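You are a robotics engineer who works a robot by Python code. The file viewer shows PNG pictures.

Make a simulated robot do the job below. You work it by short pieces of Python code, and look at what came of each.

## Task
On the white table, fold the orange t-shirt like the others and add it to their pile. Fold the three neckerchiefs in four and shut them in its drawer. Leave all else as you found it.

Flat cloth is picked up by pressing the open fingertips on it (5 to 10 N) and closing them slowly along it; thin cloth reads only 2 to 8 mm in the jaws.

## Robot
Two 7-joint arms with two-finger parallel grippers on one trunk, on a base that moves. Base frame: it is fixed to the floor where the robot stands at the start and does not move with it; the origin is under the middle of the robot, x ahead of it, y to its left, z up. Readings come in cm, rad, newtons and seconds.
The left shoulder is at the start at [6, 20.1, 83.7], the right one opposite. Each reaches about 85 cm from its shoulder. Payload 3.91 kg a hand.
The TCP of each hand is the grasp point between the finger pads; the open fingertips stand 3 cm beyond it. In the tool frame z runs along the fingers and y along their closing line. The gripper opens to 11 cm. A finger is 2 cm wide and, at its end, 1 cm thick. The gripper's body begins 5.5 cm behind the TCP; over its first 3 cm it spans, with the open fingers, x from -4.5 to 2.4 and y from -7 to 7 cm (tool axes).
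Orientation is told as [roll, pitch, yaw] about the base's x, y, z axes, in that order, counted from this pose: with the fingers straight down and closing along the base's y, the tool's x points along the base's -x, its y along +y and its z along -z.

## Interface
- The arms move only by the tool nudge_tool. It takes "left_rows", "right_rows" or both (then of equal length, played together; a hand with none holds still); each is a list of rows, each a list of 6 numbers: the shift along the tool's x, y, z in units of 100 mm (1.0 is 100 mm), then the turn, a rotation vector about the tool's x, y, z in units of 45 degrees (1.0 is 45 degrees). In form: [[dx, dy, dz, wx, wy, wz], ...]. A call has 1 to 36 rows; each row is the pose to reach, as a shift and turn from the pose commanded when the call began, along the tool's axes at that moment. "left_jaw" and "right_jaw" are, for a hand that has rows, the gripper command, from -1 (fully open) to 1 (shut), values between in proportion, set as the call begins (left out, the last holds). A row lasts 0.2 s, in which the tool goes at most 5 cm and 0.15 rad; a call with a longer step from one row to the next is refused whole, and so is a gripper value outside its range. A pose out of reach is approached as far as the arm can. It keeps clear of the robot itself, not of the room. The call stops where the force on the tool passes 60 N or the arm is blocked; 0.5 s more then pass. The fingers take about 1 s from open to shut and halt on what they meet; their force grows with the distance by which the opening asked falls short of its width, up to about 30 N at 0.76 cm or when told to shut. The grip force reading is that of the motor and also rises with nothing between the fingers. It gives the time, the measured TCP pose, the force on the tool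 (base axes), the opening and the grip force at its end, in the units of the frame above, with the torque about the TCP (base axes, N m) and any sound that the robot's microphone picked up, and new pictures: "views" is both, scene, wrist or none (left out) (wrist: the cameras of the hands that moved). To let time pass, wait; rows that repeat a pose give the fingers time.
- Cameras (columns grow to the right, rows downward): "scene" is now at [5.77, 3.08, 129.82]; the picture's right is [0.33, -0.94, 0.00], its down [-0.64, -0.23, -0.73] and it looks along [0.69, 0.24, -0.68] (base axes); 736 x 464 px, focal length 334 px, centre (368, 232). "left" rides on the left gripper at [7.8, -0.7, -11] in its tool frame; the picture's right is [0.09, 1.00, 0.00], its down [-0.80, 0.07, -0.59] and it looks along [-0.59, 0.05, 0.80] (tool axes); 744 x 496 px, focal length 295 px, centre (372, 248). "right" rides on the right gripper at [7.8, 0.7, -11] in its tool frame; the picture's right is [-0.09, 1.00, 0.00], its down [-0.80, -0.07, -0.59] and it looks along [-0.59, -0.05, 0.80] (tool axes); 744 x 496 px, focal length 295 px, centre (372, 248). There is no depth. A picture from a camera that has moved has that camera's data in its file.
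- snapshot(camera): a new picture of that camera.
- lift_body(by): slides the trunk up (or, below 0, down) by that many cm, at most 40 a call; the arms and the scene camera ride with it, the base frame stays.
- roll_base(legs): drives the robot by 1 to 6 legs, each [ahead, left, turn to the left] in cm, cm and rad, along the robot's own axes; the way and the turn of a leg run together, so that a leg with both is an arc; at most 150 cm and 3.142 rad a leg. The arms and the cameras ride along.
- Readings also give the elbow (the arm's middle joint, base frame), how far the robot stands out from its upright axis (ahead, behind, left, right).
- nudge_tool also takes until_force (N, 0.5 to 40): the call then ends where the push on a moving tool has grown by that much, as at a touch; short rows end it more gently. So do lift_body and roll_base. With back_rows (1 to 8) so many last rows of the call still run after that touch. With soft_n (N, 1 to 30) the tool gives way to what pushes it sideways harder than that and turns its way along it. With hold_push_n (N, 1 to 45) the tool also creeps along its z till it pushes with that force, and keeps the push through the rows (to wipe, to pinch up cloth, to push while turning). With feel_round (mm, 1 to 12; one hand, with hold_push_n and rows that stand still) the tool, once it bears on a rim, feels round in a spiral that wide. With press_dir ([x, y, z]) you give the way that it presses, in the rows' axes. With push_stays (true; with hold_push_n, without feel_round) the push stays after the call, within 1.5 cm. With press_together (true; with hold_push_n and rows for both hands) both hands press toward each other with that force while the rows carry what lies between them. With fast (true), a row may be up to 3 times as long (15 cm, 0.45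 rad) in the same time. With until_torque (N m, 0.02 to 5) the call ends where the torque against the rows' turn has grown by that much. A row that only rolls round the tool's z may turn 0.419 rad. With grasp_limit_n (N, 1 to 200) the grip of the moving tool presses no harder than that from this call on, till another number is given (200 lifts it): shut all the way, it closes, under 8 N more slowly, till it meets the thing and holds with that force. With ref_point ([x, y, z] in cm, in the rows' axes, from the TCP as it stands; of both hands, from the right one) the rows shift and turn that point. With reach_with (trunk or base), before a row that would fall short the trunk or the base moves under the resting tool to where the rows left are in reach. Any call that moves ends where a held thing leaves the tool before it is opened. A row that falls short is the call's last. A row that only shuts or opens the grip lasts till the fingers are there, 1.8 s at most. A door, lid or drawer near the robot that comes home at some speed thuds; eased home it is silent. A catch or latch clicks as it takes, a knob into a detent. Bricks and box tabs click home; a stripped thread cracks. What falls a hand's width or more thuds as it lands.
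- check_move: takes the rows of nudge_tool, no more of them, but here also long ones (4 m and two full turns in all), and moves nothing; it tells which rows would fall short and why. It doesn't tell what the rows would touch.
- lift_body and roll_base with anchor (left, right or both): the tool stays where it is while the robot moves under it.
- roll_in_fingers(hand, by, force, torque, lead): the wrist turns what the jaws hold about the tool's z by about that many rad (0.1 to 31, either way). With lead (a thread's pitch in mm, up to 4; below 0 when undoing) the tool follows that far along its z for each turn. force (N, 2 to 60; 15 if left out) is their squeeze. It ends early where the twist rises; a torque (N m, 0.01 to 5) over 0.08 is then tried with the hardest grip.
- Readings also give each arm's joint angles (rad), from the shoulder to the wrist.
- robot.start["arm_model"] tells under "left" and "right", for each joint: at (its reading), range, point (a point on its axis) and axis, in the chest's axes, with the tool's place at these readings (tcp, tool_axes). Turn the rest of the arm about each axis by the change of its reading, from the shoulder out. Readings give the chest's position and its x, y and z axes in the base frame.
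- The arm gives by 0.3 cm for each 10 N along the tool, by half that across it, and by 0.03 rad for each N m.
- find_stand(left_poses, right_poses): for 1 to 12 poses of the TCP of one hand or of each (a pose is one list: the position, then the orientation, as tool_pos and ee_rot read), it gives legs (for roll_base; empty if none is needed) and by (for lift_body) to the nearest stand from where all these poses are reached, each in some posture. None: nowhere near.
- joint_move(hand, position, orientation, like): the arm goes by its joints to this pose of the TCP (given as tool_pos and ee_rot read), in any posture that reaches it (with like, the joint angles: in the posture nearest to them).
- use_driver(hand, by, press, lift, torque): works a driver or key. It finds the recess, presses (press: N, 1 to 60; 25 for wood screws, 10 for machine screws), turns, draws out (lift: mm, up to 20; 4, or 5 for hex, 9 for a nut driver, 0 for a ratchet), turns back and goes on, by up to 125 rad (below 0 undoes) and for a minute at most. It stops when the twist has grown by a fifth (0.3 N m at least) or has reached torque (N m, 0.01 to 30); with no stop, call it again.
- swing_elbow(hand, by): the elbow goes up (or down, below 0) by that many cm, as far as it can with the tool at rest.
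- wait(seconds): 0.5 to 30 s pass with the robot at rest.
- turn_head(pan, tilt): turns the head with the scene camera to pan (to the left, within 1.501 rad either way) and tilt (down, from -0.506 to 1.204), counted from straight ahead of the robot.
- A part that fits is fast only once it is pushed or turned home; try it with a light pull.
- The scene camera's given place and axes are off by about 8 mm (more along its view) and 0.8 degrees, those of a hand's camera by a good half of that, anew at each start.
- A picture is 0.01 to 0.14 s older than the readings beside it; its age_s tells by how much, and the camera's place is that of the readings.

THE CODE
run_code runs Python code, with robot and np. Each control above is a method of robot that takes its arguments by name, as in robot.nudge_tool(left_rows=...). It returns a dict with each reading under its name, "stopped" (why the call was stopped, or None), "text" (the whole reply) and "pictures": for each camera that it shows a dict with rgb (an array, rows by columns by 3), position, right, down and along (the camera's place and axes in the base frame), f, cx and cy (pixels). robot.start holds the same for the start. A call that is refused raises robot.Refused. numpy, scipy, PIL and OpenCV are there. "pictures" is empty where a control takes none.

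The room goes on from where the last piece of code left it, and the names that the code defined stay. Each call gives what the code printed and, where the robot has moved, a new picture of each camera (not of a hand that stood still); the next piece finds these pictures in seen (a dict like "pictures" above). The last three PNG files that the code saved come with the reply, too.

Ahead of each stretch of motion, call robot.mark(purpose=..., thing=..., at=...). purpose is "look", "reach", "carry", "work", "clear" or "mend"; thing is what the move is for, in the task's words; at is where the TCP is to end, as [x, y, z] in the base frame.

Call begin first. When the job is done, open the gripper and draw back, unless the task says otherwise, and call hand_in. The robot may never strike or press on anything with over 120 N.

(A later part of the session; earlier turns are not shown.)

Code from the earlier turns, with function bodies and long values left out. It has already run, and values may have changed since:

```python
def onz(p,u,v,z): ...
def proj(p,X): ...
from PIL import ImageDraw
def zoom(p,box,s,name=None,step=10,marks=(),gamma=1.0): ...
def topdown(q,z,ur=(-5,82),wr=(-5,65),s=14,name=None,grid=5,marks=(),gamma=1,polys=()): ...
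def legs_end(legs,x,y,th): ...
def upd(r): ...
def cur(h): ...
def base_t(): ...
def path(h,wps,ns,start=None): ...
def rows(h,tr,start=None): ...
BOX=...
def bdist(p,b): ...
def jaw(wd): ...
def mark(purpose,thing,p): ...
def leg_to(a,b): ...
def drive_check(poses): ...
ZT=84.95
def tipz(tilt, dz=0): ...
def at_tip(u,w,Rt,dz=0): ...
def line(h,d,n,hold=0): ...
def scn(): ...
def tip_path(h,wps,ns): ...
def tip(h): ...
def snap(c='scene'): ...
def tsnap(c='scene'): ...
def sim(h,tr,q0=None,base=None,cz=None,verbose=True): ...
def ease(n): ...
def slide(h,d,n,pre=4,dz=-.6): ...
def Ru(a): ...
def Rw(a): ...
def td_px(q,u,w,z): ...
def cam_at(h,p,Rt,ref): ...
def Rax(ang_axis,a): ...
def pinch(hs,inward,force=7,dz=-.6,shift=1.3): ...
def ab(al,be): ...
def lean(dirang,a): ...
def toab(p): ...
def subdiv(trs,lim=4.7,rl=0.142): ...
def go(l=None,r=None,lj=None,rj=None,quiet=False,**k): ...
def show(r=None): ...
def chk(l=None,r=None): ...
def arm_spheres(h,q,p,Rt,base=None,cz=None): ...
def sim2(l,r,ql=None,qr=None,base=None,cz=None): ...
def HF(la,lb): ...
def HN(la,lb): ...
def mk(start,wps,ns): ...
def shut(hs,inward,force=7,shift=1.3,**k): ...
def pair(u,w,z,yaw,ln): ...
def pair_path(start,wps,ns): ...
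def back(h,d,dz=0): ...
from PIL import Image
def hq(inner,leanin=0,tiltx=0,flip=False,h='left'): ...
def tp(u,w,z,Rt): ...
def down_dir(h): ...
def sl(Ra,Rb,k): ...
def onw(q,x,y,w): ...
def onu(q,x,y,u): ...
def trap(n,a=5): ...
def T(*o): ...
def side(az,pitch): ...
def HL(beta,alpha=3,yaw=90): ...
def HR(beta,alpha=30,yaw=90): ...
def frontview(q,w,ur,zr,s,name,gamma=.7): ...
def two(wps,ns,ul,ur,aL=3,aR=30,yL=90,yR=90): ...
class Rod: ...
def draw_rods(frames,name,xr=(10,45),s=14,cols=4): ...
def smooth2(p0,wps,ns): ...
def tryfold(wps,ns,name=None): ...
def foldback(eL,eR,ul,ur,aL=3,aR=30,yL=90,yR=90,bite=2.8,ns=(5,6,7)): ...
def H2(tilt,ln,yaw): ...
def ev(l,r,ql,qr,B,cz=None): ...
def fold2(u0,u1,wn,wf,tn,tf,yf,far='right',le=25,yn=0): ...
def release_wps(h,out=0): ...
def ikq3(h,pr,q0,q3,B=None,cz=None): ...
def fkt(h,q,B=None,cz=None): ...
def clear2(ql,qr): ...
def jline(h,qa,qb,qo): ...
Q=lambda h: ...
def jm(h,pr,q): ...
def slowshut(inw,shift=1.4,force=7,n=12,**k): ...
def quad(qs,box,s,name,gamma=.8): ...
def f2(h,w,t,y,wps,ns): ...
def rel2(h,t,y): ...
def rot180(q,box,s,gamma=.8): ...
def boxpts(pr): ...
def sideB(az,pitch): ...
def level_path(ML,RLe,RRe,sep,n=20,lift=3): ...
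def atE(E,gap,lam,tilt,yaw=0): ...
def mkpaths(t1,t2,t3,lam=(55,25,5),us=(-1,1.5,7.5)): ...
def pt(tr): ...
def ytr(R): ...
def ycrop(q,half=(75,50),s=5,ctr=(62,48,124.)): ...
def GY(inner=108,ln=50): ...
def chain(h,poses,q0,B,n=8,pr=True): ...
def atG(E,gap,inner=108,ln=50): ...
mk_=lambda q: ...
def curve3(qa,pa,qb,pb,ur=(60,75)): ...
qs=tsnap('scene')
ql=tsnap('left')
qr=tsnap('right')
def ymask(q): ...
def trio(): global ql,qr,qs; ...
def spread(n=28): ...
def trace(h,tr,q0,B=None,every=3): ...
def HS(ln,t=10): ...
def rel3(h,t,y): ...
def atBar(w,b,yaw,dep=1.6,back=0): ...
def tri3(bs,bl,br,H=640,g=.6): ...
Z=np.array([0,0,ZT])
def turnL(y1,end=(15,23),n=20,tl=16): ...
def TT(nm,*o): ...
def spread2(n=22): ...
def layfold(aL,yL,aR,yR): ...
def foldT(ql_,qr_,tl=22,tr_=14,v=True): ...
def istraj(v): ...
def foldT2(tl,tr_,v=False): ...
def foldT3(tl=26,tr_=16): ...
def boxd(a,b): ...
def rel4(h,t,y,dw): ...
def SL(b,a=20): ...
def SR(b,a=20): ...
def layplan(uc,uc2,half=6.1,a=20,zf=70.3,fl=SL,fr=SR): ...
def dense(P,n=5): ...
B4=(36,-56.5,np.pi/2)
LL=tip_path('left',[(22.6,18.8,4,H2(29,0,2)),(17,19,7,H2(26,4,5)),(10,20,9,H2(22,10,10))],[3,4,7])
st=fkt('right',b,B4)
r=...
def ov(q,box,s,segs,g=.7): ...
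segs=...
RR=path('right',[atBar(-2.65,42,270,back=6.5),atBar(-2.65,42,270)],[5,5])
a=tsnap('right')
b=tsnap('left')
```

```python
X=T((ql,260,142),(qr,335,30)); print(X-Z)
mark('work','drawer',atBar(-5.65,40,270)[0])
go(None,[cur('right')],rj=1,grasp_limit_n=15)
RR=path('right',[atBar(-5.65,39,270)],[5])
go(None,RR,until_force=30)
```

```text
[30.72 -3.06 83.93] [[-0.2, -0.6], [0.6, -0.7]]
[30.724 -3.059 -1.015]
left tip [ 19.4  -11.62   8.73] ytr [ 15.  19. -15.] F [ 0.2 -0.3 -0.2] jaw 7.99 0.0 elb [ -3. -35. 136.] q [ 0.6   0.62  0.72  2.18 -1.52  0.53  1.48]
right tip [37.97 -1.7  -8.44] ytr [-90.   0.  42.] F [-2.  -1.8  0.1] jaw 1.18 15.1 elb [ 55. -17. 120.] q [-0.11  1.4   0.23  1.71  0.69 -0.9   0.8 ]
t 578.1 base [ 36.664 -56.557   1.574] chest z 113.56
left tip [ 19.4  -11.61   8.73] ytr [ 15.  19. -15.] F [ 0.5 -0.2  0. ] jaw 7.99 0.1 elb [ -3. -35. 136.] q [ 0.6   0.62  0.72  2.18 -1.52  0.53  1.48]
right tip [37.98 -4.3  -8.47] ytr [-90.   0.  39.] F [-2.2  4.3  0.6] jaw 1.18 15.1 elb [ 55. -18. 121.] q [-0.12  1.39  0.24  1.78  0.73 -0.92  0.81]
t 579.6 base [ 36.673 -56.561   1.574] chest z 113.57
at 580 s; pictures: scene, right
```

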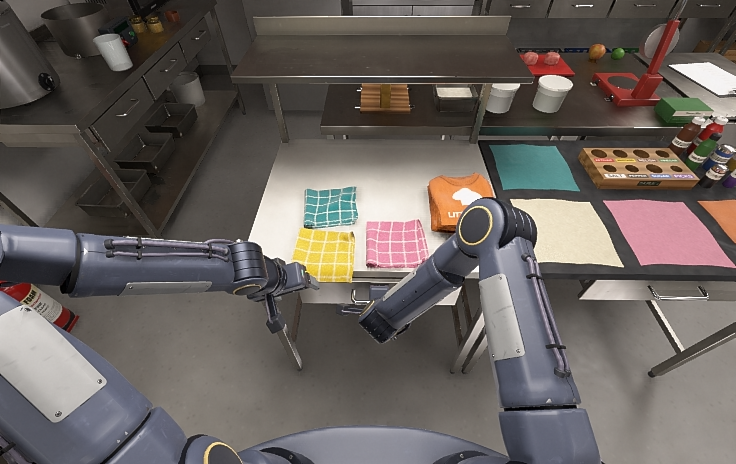

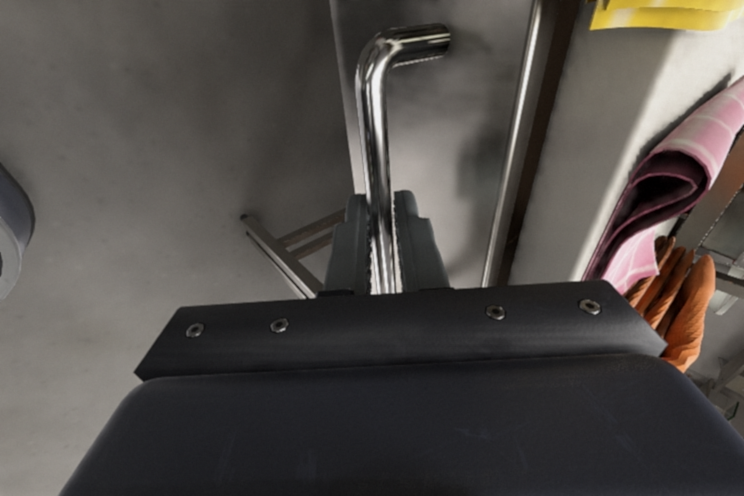

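```python
ks_=trap(16,4)
RR=[atBar(-5.65+(-22.5+5.65)*k,39+(8-39)*k,270) for k in ks_]
sim2([cur('left')]*len(RR),RR)
mark('work','drawer',atBar(-30.3,0,270)[0])
r=go(None,RR)
trio(); zoom(qs,(250,200,520,400),5,'s.png',step=20,gamma=.8)
```

```text
left ikerr 0.00 reach 30..30 dq 0.01 j6 0.53..0.53 {} q [ 0.6   0.63  0.72  2.17 -1.52  0.53  1.47]
right ikerr 0.00 reach 34..41 dq 0.05 j6 -0.91..-0.72 {} q [-0.14  1.29  0.33  2.03  1.3  -0.72  0.53]
arms (8.2, 'fi', 'cam', 0) j7 [1.47 0.53] [1.47 0.8 ]
left tip [ 19.42 -11.61   8.73] ytr [ 15.  19. -15.] F [ 0.3 -0.3 -0.2] jaw 7.99 0.0 elb [ -3. -35. 136.] q [ 0.6   0.62  0.72  2.18 -1.52  0.53  1.48]
right tip [ 37.96 -22.25  -8.64] ytr [-90.  -0.   8.] F [0.9 4.1 4.2] jaw 1.18 14.9 elb [ 56. -18. 124.] q [-0.13  1.28  0.35  2.04  1.28 -0.74  0.55]
t 583.2 base [ 36.664 -56.557   1.574] chest z 113.53
at 583 s; pictures: scene, right, s.png
```

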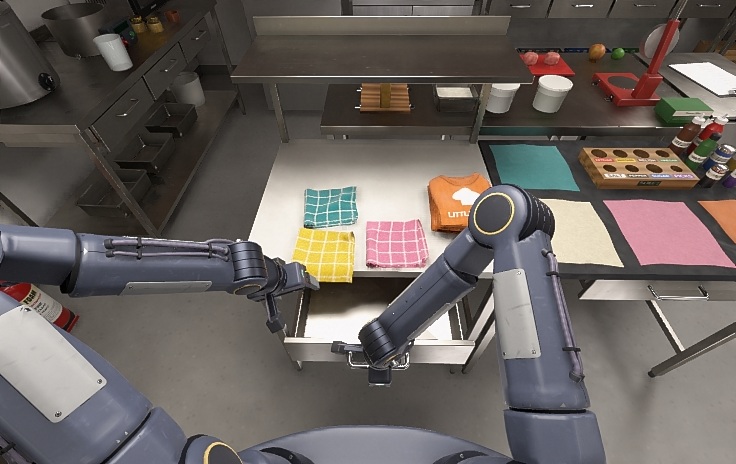

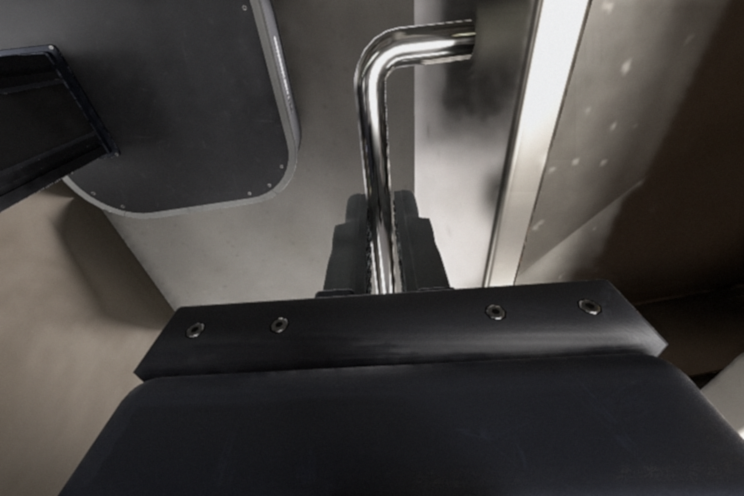

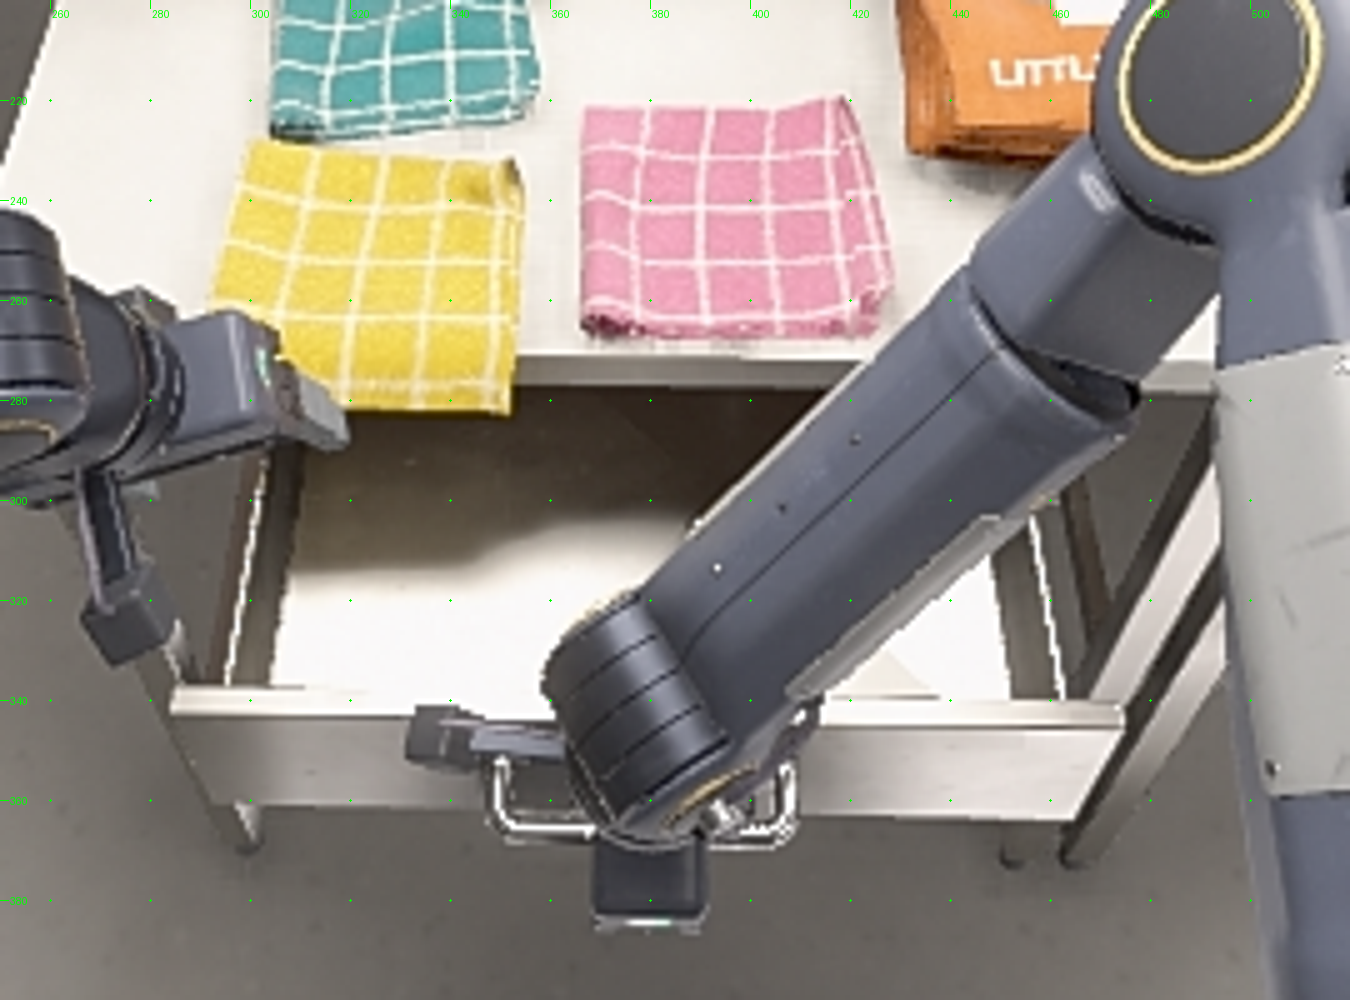

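```python
for wend,bend in((-30.3,0),(-31.5,0),(-32.5,-3),(-34,-5),(-36,-5)):
    RR=[atBar(-22.5+(wend+22.5)*k,8+(bend-8)*k,270) for k in np.linspace(0,1,11)[1:]]
    print(wend,robot.check_move(right_rows=rows('right',RR))['text'][:300].replace('\n',' | '))
for nm,px in dict(Lwall_top_front=(295.5,337),Lwall_top_back=(303,290),Rwall_top_front=(462.5,339.5),Rwall_top_back=(455.5,303),panelL=(284.5,342),panelR=(475,345),panelbackL=(285.5,337.5)).items():
    print(nm,[(onz(qs,*px,z)).round(1)[:2] for z in(78,80,82)])
for nm,px in dict(Lfloor_front=(303.5,337),Lfloor_back=(310.5,300),Rfloor_front=(452,339),Rfloor_back=(447.5,311)).items():
    print(nm,[(onz(qs,*px,z)).round(1)[:2] for z in(70,71,72)])
```

```text
-30.3 every row is in reach
-31.5 every row is in reach
-32.5 every row is in reach
-34 right hand would fall short: row 10 (row 10: the arm would meet the robot's body; short by 1.0 cm and 0.017 rad; the last pose is in reach with the trunk moved by -15.0 cm; with reach_with the robot looks for a place from which the rows are in reach)
-36 right hand would fall short: row 8, 9, 10 (row 8: the arm would meet the robot's body; short by 0.7 cm and 0.017 rad; the last pose is in reach with the trunk moved by -20.0 cm; with reach_with the robot looks for a place from which the rows are in reach)
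Lwall_top_front [array([ 16.8, -15.8]), array([ 17.3, -16.7]), array([ 17.8, -17.5])]
Lwall_top_back [array([16.7, -2.1]), array([17.2, -3.3]), array([17.7, -4.5])]
Rwall_top_front [array([ 59. , -15.8]), array([ 58.4, -16.7]), array([ 57.9, -17.6])]
Rwall_top_back [array([58.8, -5.6]), array([58.3, -6.7]), array([57.7, -7.8])]
panelL [array([ 14.3, -17.2]), array([ 14.8, -18. ]), array([ 15.4, -18.8])]
panelR [array([ 61.9, -17.2]), array([ 61.2, -18.1]), array([ 60.6, -18.9])]
panelbackL [array([ 14.3, -16. ]), array([ 14.9, -16.8]), array([ 15.4, -17.7])]
Lfloor_front [array([ 17.1, -12.3]), array([ 17.3, -12.7]), array([ 17.5, -13.2])]
Lfloor_back [array([17.5, -0.7]), array([17.8, -1.2]), array([18. , -1.8])]
Rfloor_front [array([ 58.3, -12.3]), array([ 58.1, -12.7]), array([ 57.8, -13.1])]
Rfloor_back [array([58.3, -3.8]), array([58. , -4.3]), array([57.8, -4.8])]
at 583 s; pictures: scene
```

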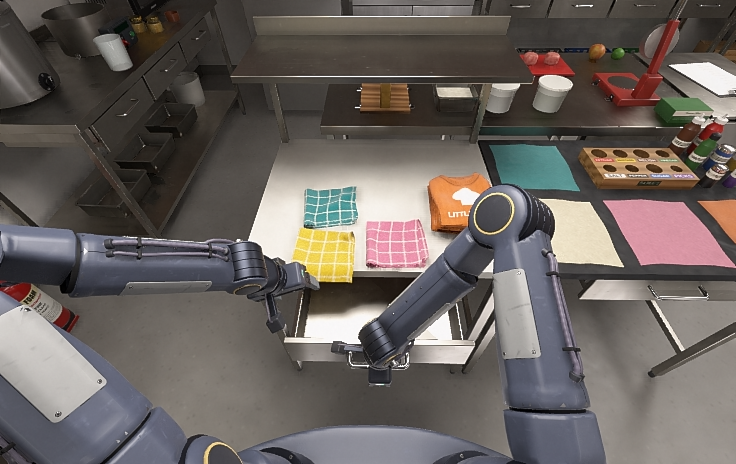

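```python
RR=[atBar(-22.5+(-31.5+22.5)*k,8+(0-8)*k,270) for k in np.linspace(0,1,10)[1:]]
RR=[(p+[0,0,.1],R_) for p,R_ in RR]
mark('work','drawer',RR[-1][0])
r=go(None,RR,until_force=12)
trio(); zoom(qs,(240,230,530,450),5,'s.png',step=20,gamma=.8)
```

```text
left tip [ 19.42 -11.61   8.74] ytr [ 15.  19. -15.] F [ 0.1 -0.2 -0.3] jaw 7.99 0.0 elb [ -3. -35. 136.] q [ 0.6   0.62  0.72  2.18 -1.52  0.53  1.48]
right tip [ 37.95 -31.57  -8.72] ytr [-90.  -0.   0.] F [0.8 3.6 1.1] jaw 1.18 15.3 elb [ 55. -18. 122.] q [-0.15  1.34  0.4   2.19  1.28 -0.76  0.7 ]
t 587.1 base [ 36.664 -56.557   1.574] chest z 113.49
at 587 s; pictures: scene, right, s.png
```

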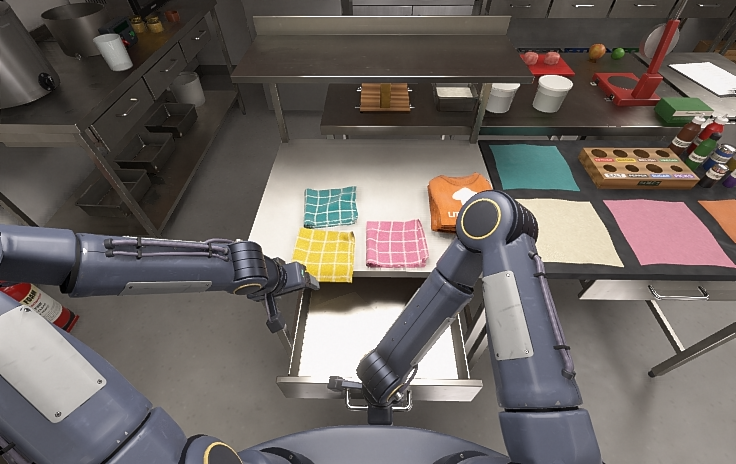

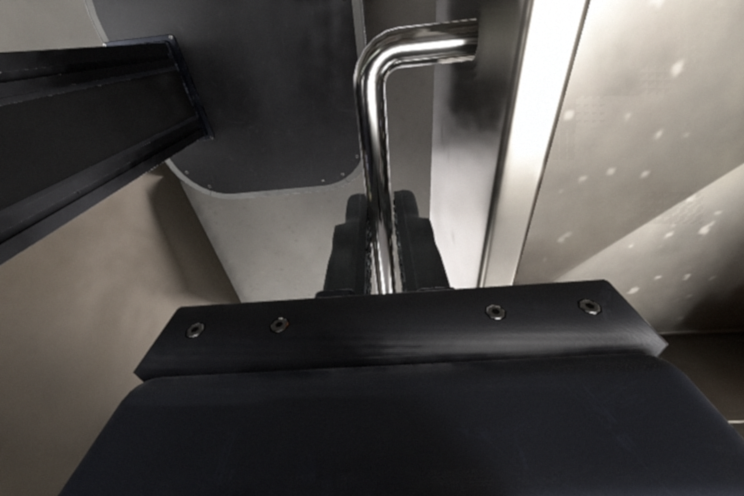

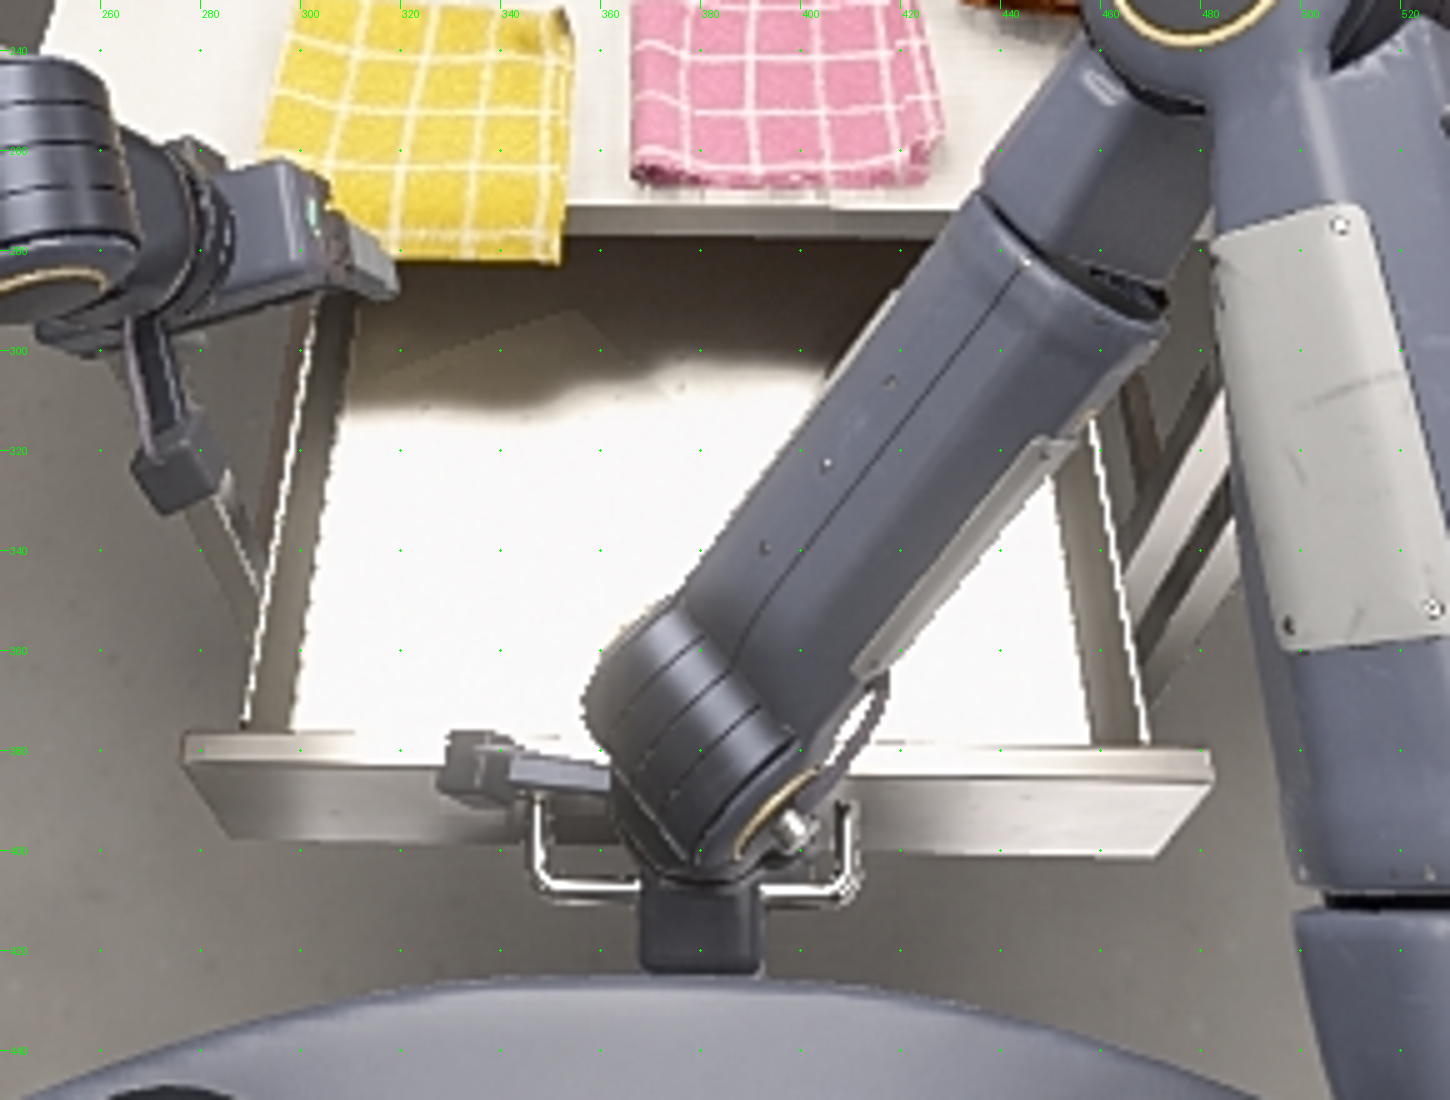

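```python
BOX.update(panel=([14.8,-27.9,69.5],[61.2,-26.5,81.9]),wallL=([16.6,-27,69.5],[17.6,10,81]),wallR=([57.9,-27,69.5],[58.9,10,81]),floor=([17,-27,69],[58,10,71.2]))
R270=H2(0,0,270)
u0,w0,z0=tip('right')
RR=tip_path('right',[(u0,w0,z0+.4,R270),(u0+.2,w0+.1,-1,R270),(39.5,-24,4.5,H2(6,0,270)),(42,-5,6,H2(6,0,270)),(43.2,6.5,4.3,H2(1,0,270)),(43.3,7.8,1.9,R270)],[2,3,3,5,4,3])
sim2([cur('left')]*len(RR),RR)
c=robot.check_move(right_rows=rows('right',subdiv({'left':None,'right':RR})['right']))['text']; print(c[:300])
if 'every row' in c:
    mark('reach','pink neckerchief',RR[-1][0])
    go(None,RR,rj=jaw(3.6))
    trio(); zoom(qs,(240,200,530,450),4.5,'s.png',step=20,gamma=.9)
```

```text
left ikerr 0.00 reach 30..30 dq 0.01 j6 0.53..0.53 {} q [ 0.6   0.63  0.72  2.17 -1.51  0.53  1.47]
right ikerr 0.00 reach 27..60 dq 0.19 j6 -1.30..-0.76 {'panel': (3.0, 'body', 0)} q [ 0.03  1.39  0.64  0.79  2.11 -1.3  -0.99]
arms (5.2, 'bo', 'cam', 9) j7 [ 1.47 -0.99] [1.47 0.68]
every row is in reach
left tip [ 19.44 -11.61   8.74] ytr [ 15.  19. -15.] F [ 0.1 -0.4 -0.3] jaw 7.99 0.2 elb [ -3. -35. 136.] q [ 0.6   0.62  0.72  2.18 -1.52  0.53  1.48]
right tip [43.63  7.71  1.36] ytr [-90.  -0.  -1.] F [0.4 0.2 0.1] jaw 3.59 0.1 elb [ 60. -17. 119.] q [ 0.05  1.4   0.66  0.8   2.09 -1.3  -0.99]
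t 591.5 base [ 36.664 -56.557   1.574] chest z 113.56
at 592 s; pictures: scene, right, s.png
```

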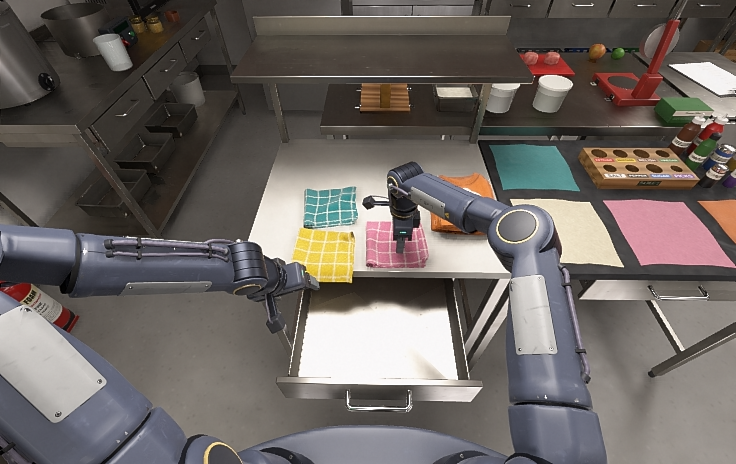

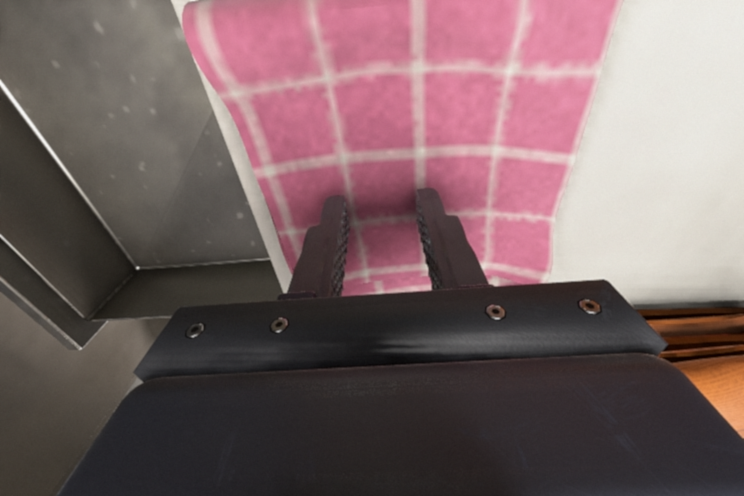

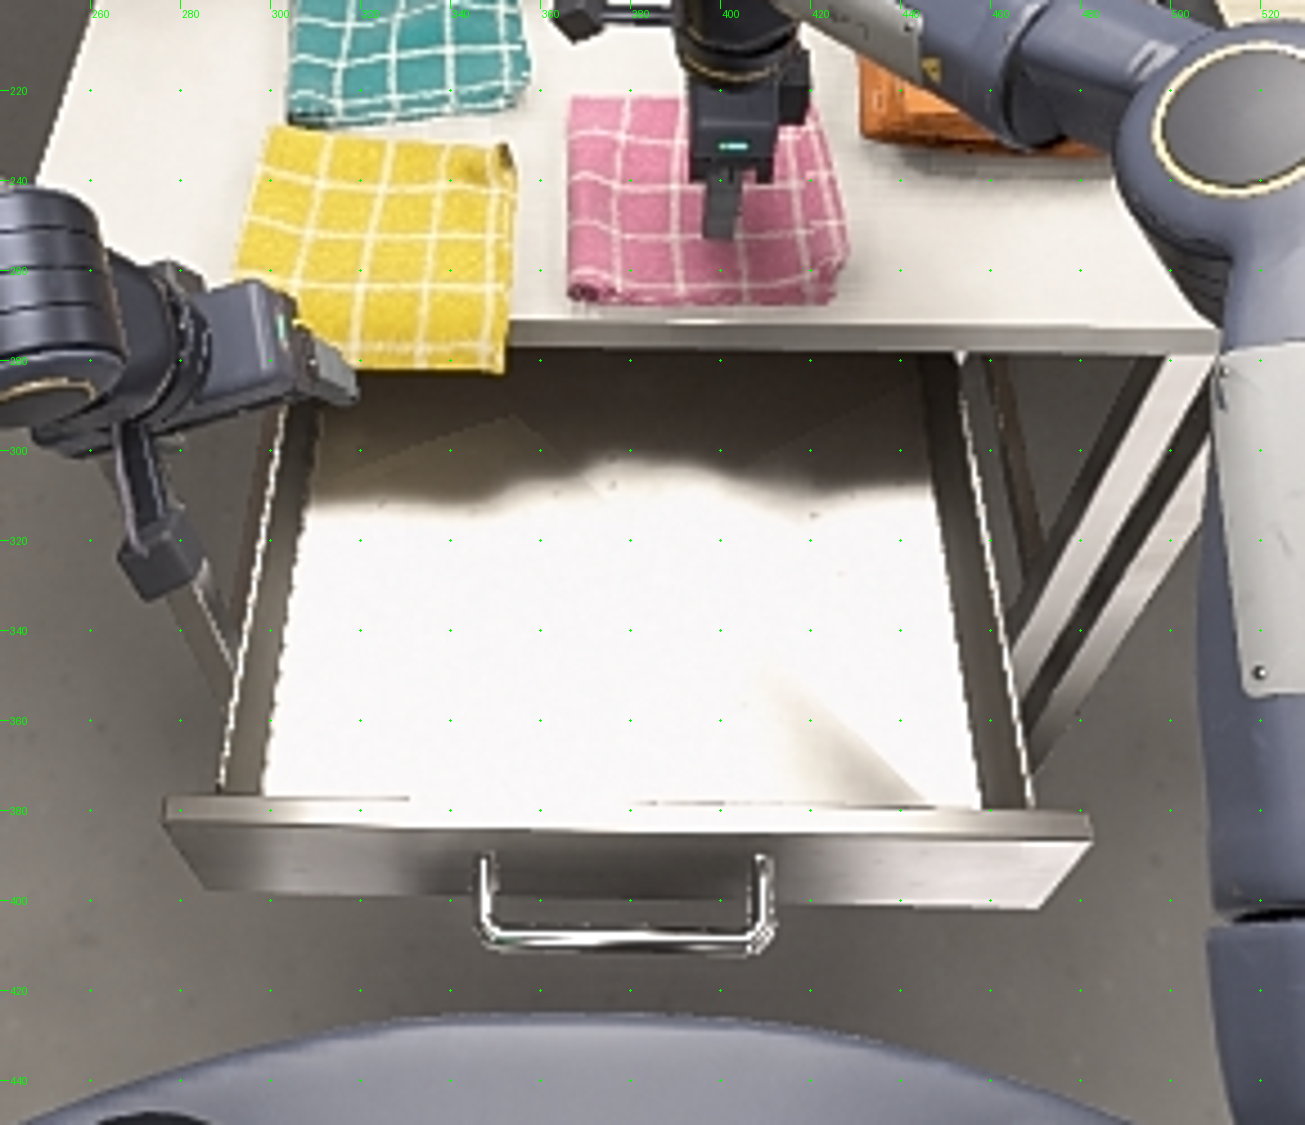

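```python
print(onw(qr,136,268,-26.6),onu(qr,136,268,58), onu(qr,262,259,58))
print(T((qr,136,268),(qs,458.6,383)))
print([onz(qs,*px,z).round(1) for px in((298.3,376),(458,378.5)) for z in(70,70.5,71,71.5)])
tr=slide('right',[-.3,-4.7,0],10,pre=5,dz=-1.0)
mark('carry','pink neckerchief',tr[-1][0])
go(None,tr,hold_push_n=4,press_dir=down_dir('right'))
trio(); topdown(qs,ZT,(10,60),(-8,22),26,'t.png',grid=2); zoom(ql,(0,60,300,260),4,'l.png',step=20,gamma=1.3)
```

```text
[ 58.666 -26.6    70.184] [ 58.    -25.574  71.075] [58.    -8.523 71.016]
[ 57.6  -24.53  71.99] [[1.2, 1.7], [-0.9, 0.4]]
[ 57.604 -24.531  71.991]
[array([ 17.3, -22.8,  70. ]), array([ 17.4, -22.9,  70.5]), array([ 17.5, -23.1,  71. ]), array([ 17.6, -23.2,  71.5]), array([ 58.4, -22.7,  70. ]), array([ 58.2, -22.9,  70.5]), array([ 58.1, -23. ,  71. ]), array([ 58. , -23.2,  71.5])]
left tip [ 19.44 -11.62   8.74] ytr [ 15.  19. -15.] F [ 0.1 -0.2 -0.2] jaw 7.99 0.1 elb [ -3. -35. 136.] q [ 0.6   0.62  0.72  2.18 -1.52  0.53  1.48]
right tip [43.3   3.08  0.3 ] ytr [-90.  -0.  -0.] F [0.1 0.9 4.4] jaw 3.59 0.3 elb [ 63. -18. 121.] q [ 0.11  1.3   0.64  1.1   2.06 -1.18 -0.82]
t 595.0 base [ 36.664 -56.557   1.574] chest z 113.56
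at 595 s; pictures: scene, right, t.png, l.png
```

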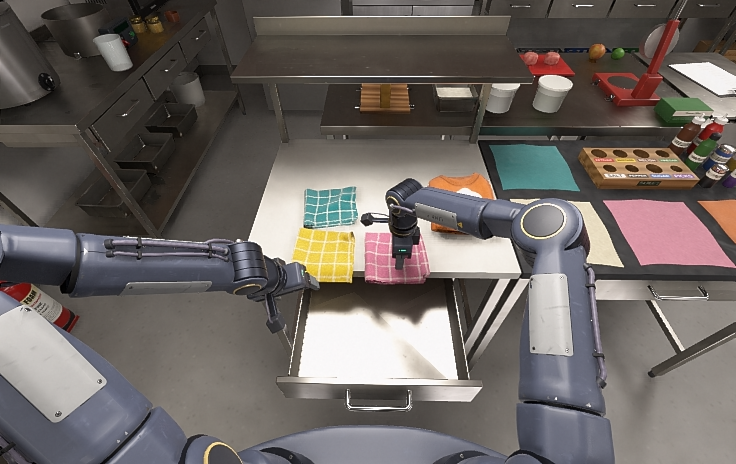

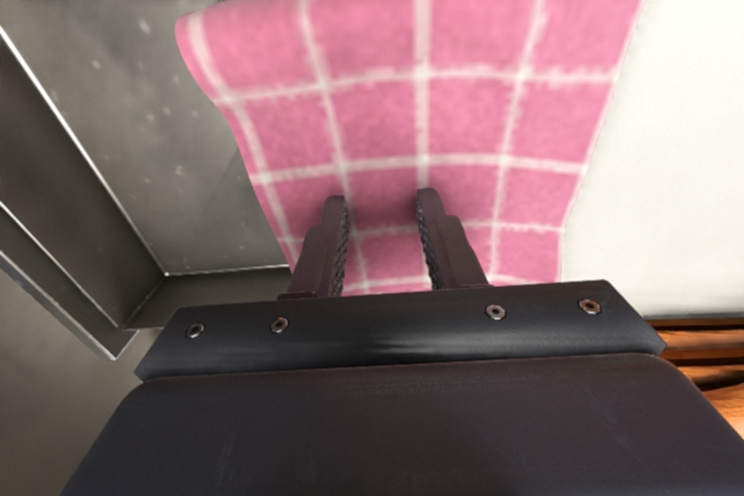

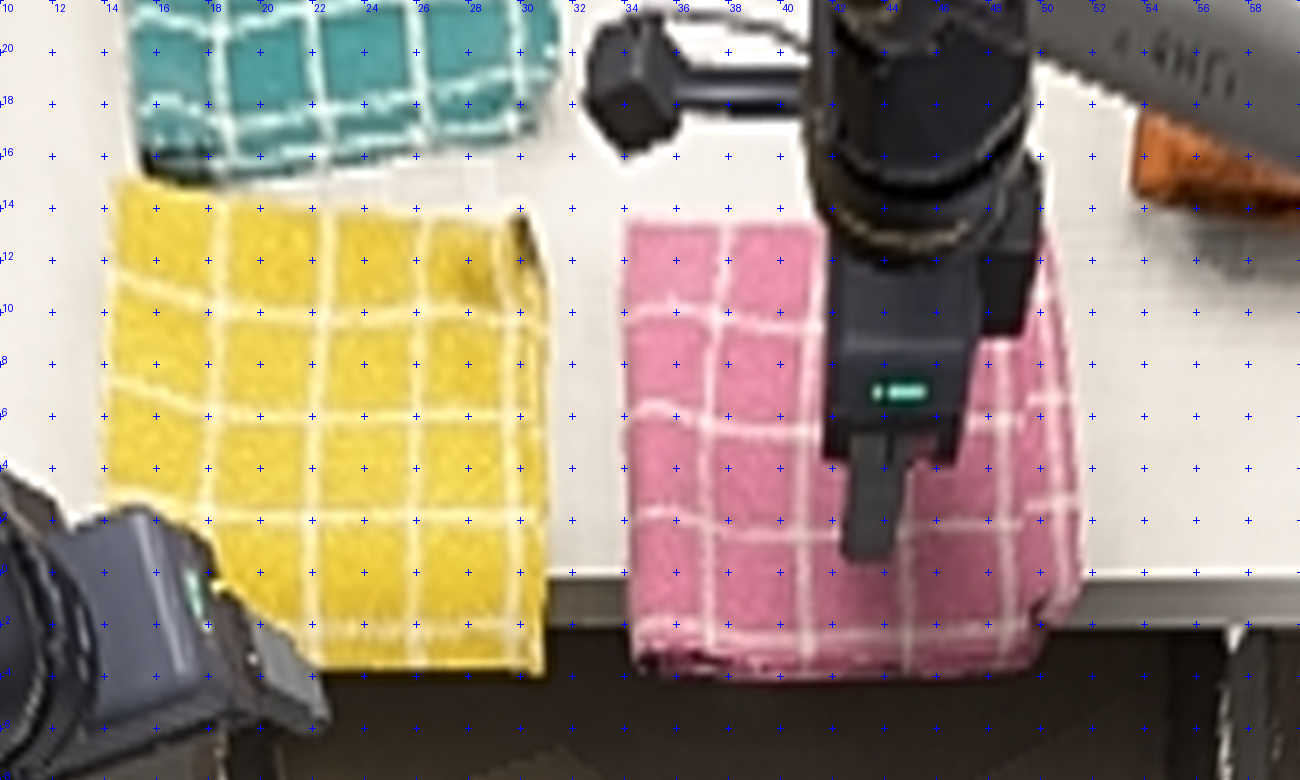

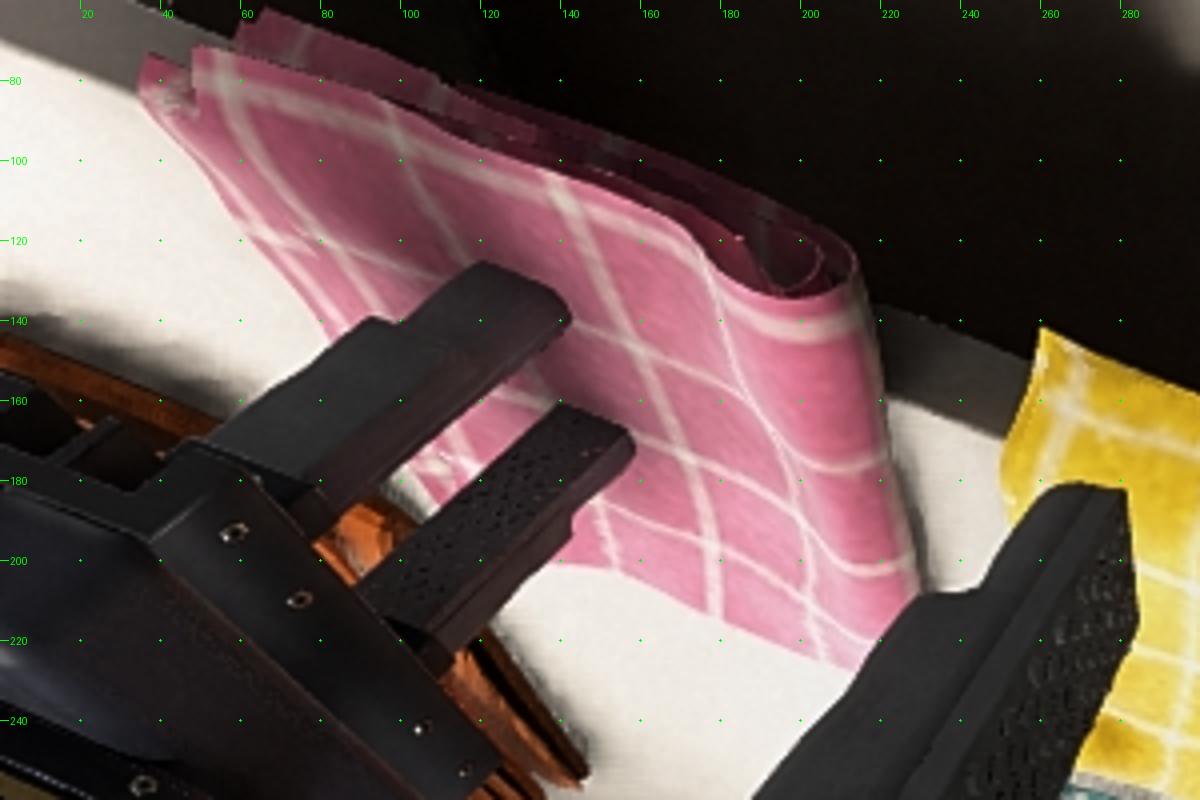

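```python
ZF=70.8
def PRE(uL,uR,a=22,w=-7.8,hl=1.0,hr=.7,b=78): 
    k=np.tan(np.radians(a))*(-w-.8); return (uL-k,w,hl,SL(b,a)),(uR+k,w,hr,SR(b,a))
pl,pr=PRE(36.9,47.8)
u0,w0,z0=tip('right'); ul,wl,zl=tip('left'); Rl0=cur('left')[1]
RR=tip_path('right',[(u0,w0,3,R270),(46.5,-2,6,sl(R270,pr[3],.35)),(50,-7.8,4,sl(R270,pr[3],.8)),pr],[3,5,6,4])
LL=tip_path('left',[(21,-11,8.3,sl(Rl0,pl[3],.15)),(25,-10,7,sl(Rl0,pl[3],.45)),(31,-8.5,3.8,sl(Rl0,pl[3],.83)),pl],[3,5,6,4])
e,a,b=ev(LL,RR,Q('left'),Q('right'),base_t()); print(e)
print(trace('left',LL,Q('left'),every=3)); print(trace('right',RR,Q('right'),every=3))
sim('left',LL); sim('right',RR)
t=subdiv({'left':LL,'right':RR}); print(len(t['left']),robot.check_move(left_rows=rows('left',t['left']),right_rows=rows('right',t['right']))['text'][:500])
```

```text
{'err': 15.8, 'reach': 56, 'arms': (7.0, 'cam', 'cam', 17), 'j7': array([2.55, 0.83]), 'q2': array([2.03, 1.45]), 'dq': 0.36}
   0 [ 0.62  0.63  0.71  2.19 -1.6   0.47  1.58] [ -4. -35. 135.] 0.0
   3 [ 0.73  0.72  0.78  2.24 -2.06  0.42  2.08] [ -6. -34. 132.] 0.0
   6 [ 0.93  1.    0.97  2.29 -2.48  0.6   2.4 ] [-11. -34. 123.] 0.0
   9 [ 1.04  1.36  1.02  2.31 -2.83  0.79  2.55] [-13. -34. 111.] 0.0
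   12 [ 1.35  2.03  1.16  2.27 -2.83  0.9   2.04] [ -6. -44.  89.] 1.92
   15 [ 1.52  2.03  1.02  2.23 -2.83  0.8   2.15] [ -7. -49.  89.] 8.29
   17 [ 1.78  2.03  0.9   2.23 -2.83  0.72  2.05] [ -6. -57.  89.] 15.8
(array([ 1.777,  2.029,  0.902,  2.233, -2.832,  0.723,  2.053]), np.float64(0.35), np.float64(15.8))
   0 [ 0.1   1.3   0.65  1.09  2.07 -1.2  -0.82] [ 63. -18. 121.] 0.0
   3 [ 0.13  1.2   0.65  1.24  2.02 -1.1  -0.76] [ 65. -19. 124.] 0.0
   6 [ 0.23  0.94  0.57  1.73  1.7  -0.7  -0.42] [ 69. -24. 130.] 0.0
   9 [ 0.38  0.88  0.56  2.09  0.76 -0.61  0.35] [ 73. -27. 131.] 0.0
   12 [ 0.73  1.1   0.63  2.29 -0.02 -0.93  0.57] [ 81. -28. 121.] 0.0
   15 [ 0.93  1.32  0.55  2.23 -0.56 -1.01  0.6 ] [ 84. -31. 113.] 0.0
   17 [ 1.02  1.45  0.5   2.12 -0.87 -1.02  0.66] [ 85. -33. 108.] 0.0
(array([ 1.018,  1.448,  0.498,  2.119, -0.866, -1.018,  0.663]), np.float64(0.36), np.float64(0.0))
left ikerr 15.80 reach 26..30 dq 0.35 j6 0.40..0.95 {'panel': (3.7, 'flange', 17)} q [ 1.78  2.03  0.9   2.23 -2.83  0.72  2.05]
right ikerr 0.00 reach 27..56 dq 0.36 j6 -1.22..-0.54 {'panel': (3.5, 'flange', 17), 'wallR': (-0.4, 'body', 17)} q [ 1.02  1.45  0.5   2.12 -0.87 -1.02  0.66]
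18 every row is in reach
at 595 s; pictures: scene
```

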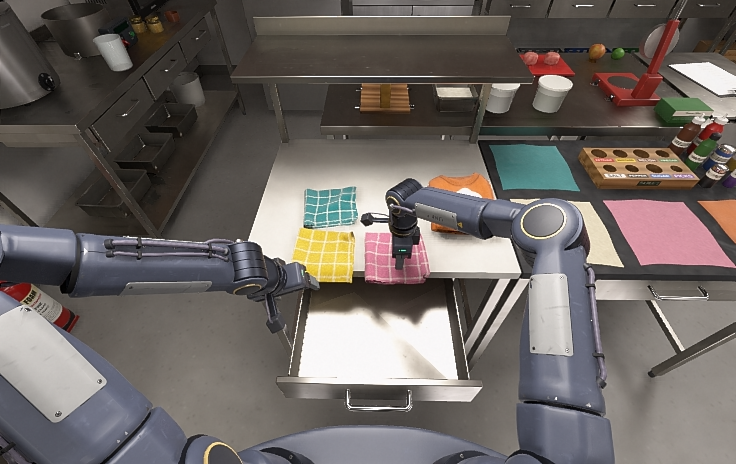

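```python
aL,aR=28,16
pl=(34.5,-7.8,1.2,SL(78,aL)); pr=(48.4,-7.8,.8,SR(77,aR))
PL=tp(pl[0],pl[1],ZT+pl[2],pl[3])
qL,e,el=ikq3('left',PL,[.4,1.55,.3,2.05,-.46,-1.5,.8],.3); print(qL.round(2),e,el)
jline('left',Q('left'),qL,Q('right'))
for k in np.linspace(0,1,7):
    p,R_=fkt('left',Q('left')+(qL-Q('left'))*k); print((p+R_@[0,0,3]-Z).round(1),R_[:,2].round(2))
RR=tip_path('right',[(u0,w0,3,R270),(46,-2,6,sl(R270,pr[3],.35)),(48.4,-7.6,4,sl(R270,pr[3],.8)),pr],[3,5,6,4])
e,a,b=ev([PL]*len(RR),RR,qL,Q('right'),base_t()); print(e); sim('right',RR); sim('left',[PL],qL)
IN_L=mk(PL,[(36.9,-.85,.7,SL(80,aL))],[6]); IN_R=mk(RR[-1],[(47.8,-.75,.3,SR(79,aR))],[6])
print(ev(IN_L,IN_R,a,b,base_t())[0]); sim('right',IN_R,b); sim('left',IN_L,a)
```

```text
[ 0.42  1.47  0.3   2.08 -0.6  -1.34  0.84] 9.250358637583359e-06 [  2. -20. 112.]
left lowest tip 1.2 arms 6.3 {'panel': (3.8, 'wr')} dq [-0.18  0.86 -0.42 -0.1   0.92 -1.87 -0.64]
[ 19.5 -11.8   9. ] [ 0.16  0.38 -0.91]
[ 27.8 -13.3   6.9] [ 0.49  0.29 -0.82]
[ 34.2 -13.5   7. ] [ 0.72  0.29 -0.63]
[ 38.  -12.2   7.5] [ 0.82  0.38 -0.42]
[ 39.  -10.1   7. ] [ 0.8   0.54 -0.27]
[37.6 -8.3  4.7] [ 0.67  0.72 -0.19]
[34.5 -7.8  1.2] [ 0.47  0.86 -0.18]
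{'err': 0.0, 'reach': 56, 'arms': (4.4, 'cam', 'cam', 16), 'j7': array([0.84, 0.83]), 'q2': array([1.47, 1.43]), 'dq': 0.34}
right ikerr 0.00 reach 27..56 dq 0.34 j6 -1.38..-0.59 {'panel': (3.7, 'body', 17), 'wallR': (2.1, 'body', 17)} q [ 0.68  1.43  0.33  2.15 -0.62 -1.38  0.74]
left ikerr 0.00 reach 33..33 dq 0.00 j6 -1.34..-1.34 {'panel': (3.8, 'wrist', 0)} q [ 0.42  1.47  0.3   2.08 -0.6  -1.34  0.84]
{'err': 0.0, 'reach': 39, 'arms': (1.4, 'cam', 'cam', 5), 'j7': array([0.91, 0.82]), 'q2': array([1.5 , 1.43]), 'dq': 0.04}
right ikerr 0.00 reach 32..37 dq 0.04 j6 -1.36..-1.23 {'panel': (3.4, 'wrist', 3), 'wallR': (2.1, 'body', 0)} q [ 0.62  1.43  0.39  1.94 -0.58 -1.23  0.82]
left ikerr 0.00 reach 34..39 dq 0.04 j6 -1.32..-1.19 {'panel': (3.4, 'wrist', 2)} q [ 0.35  1.5   0.36  1.84 -0.56 -1.19  0.91]
at 595 s; pictures: none, as the robot has not moved
```

```python
mark('reach','pink neckerchief',PL[0])
r=jm('left',PL,qL)
if not r.get('stopped'):
    mark('reach','pink neckerchief',RR[-1][0])
    go([cur('left')]*len(RR),RR,lj=jaw(5.6),rj=jaw(4.8))
    trio(); tri3((345,225,445,325),(230,20,520,300),(230,20,520,300),H=560,g=.7).save('z.png')
else: show(r)
```

```text
left tip [34.49 -7.76  1.19] ytr [ 62.  -6. -79.] F [-0.  -0.8  0. ] jaw 5.59 0.1 elb [  2. -20. 112.] q [ 0.44  1.48  0.31  2.08 -0.61 -1.34  0.82]
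right tip [48.48 -7.85  0.7 ] ytr [-74.  -4.  77.] F [-1.1  0.4  0.8] jaw 4.81 0.1 elb [ 79. -25. 110.] q [ 0.72  1.44  0.35  2.16 -0.63 -1.36  0.71]
t 603.1 base [ 36.664 -56.557   1.574] chest z 113.63
at 603 s; pictures: scene, right, left, z.png
```

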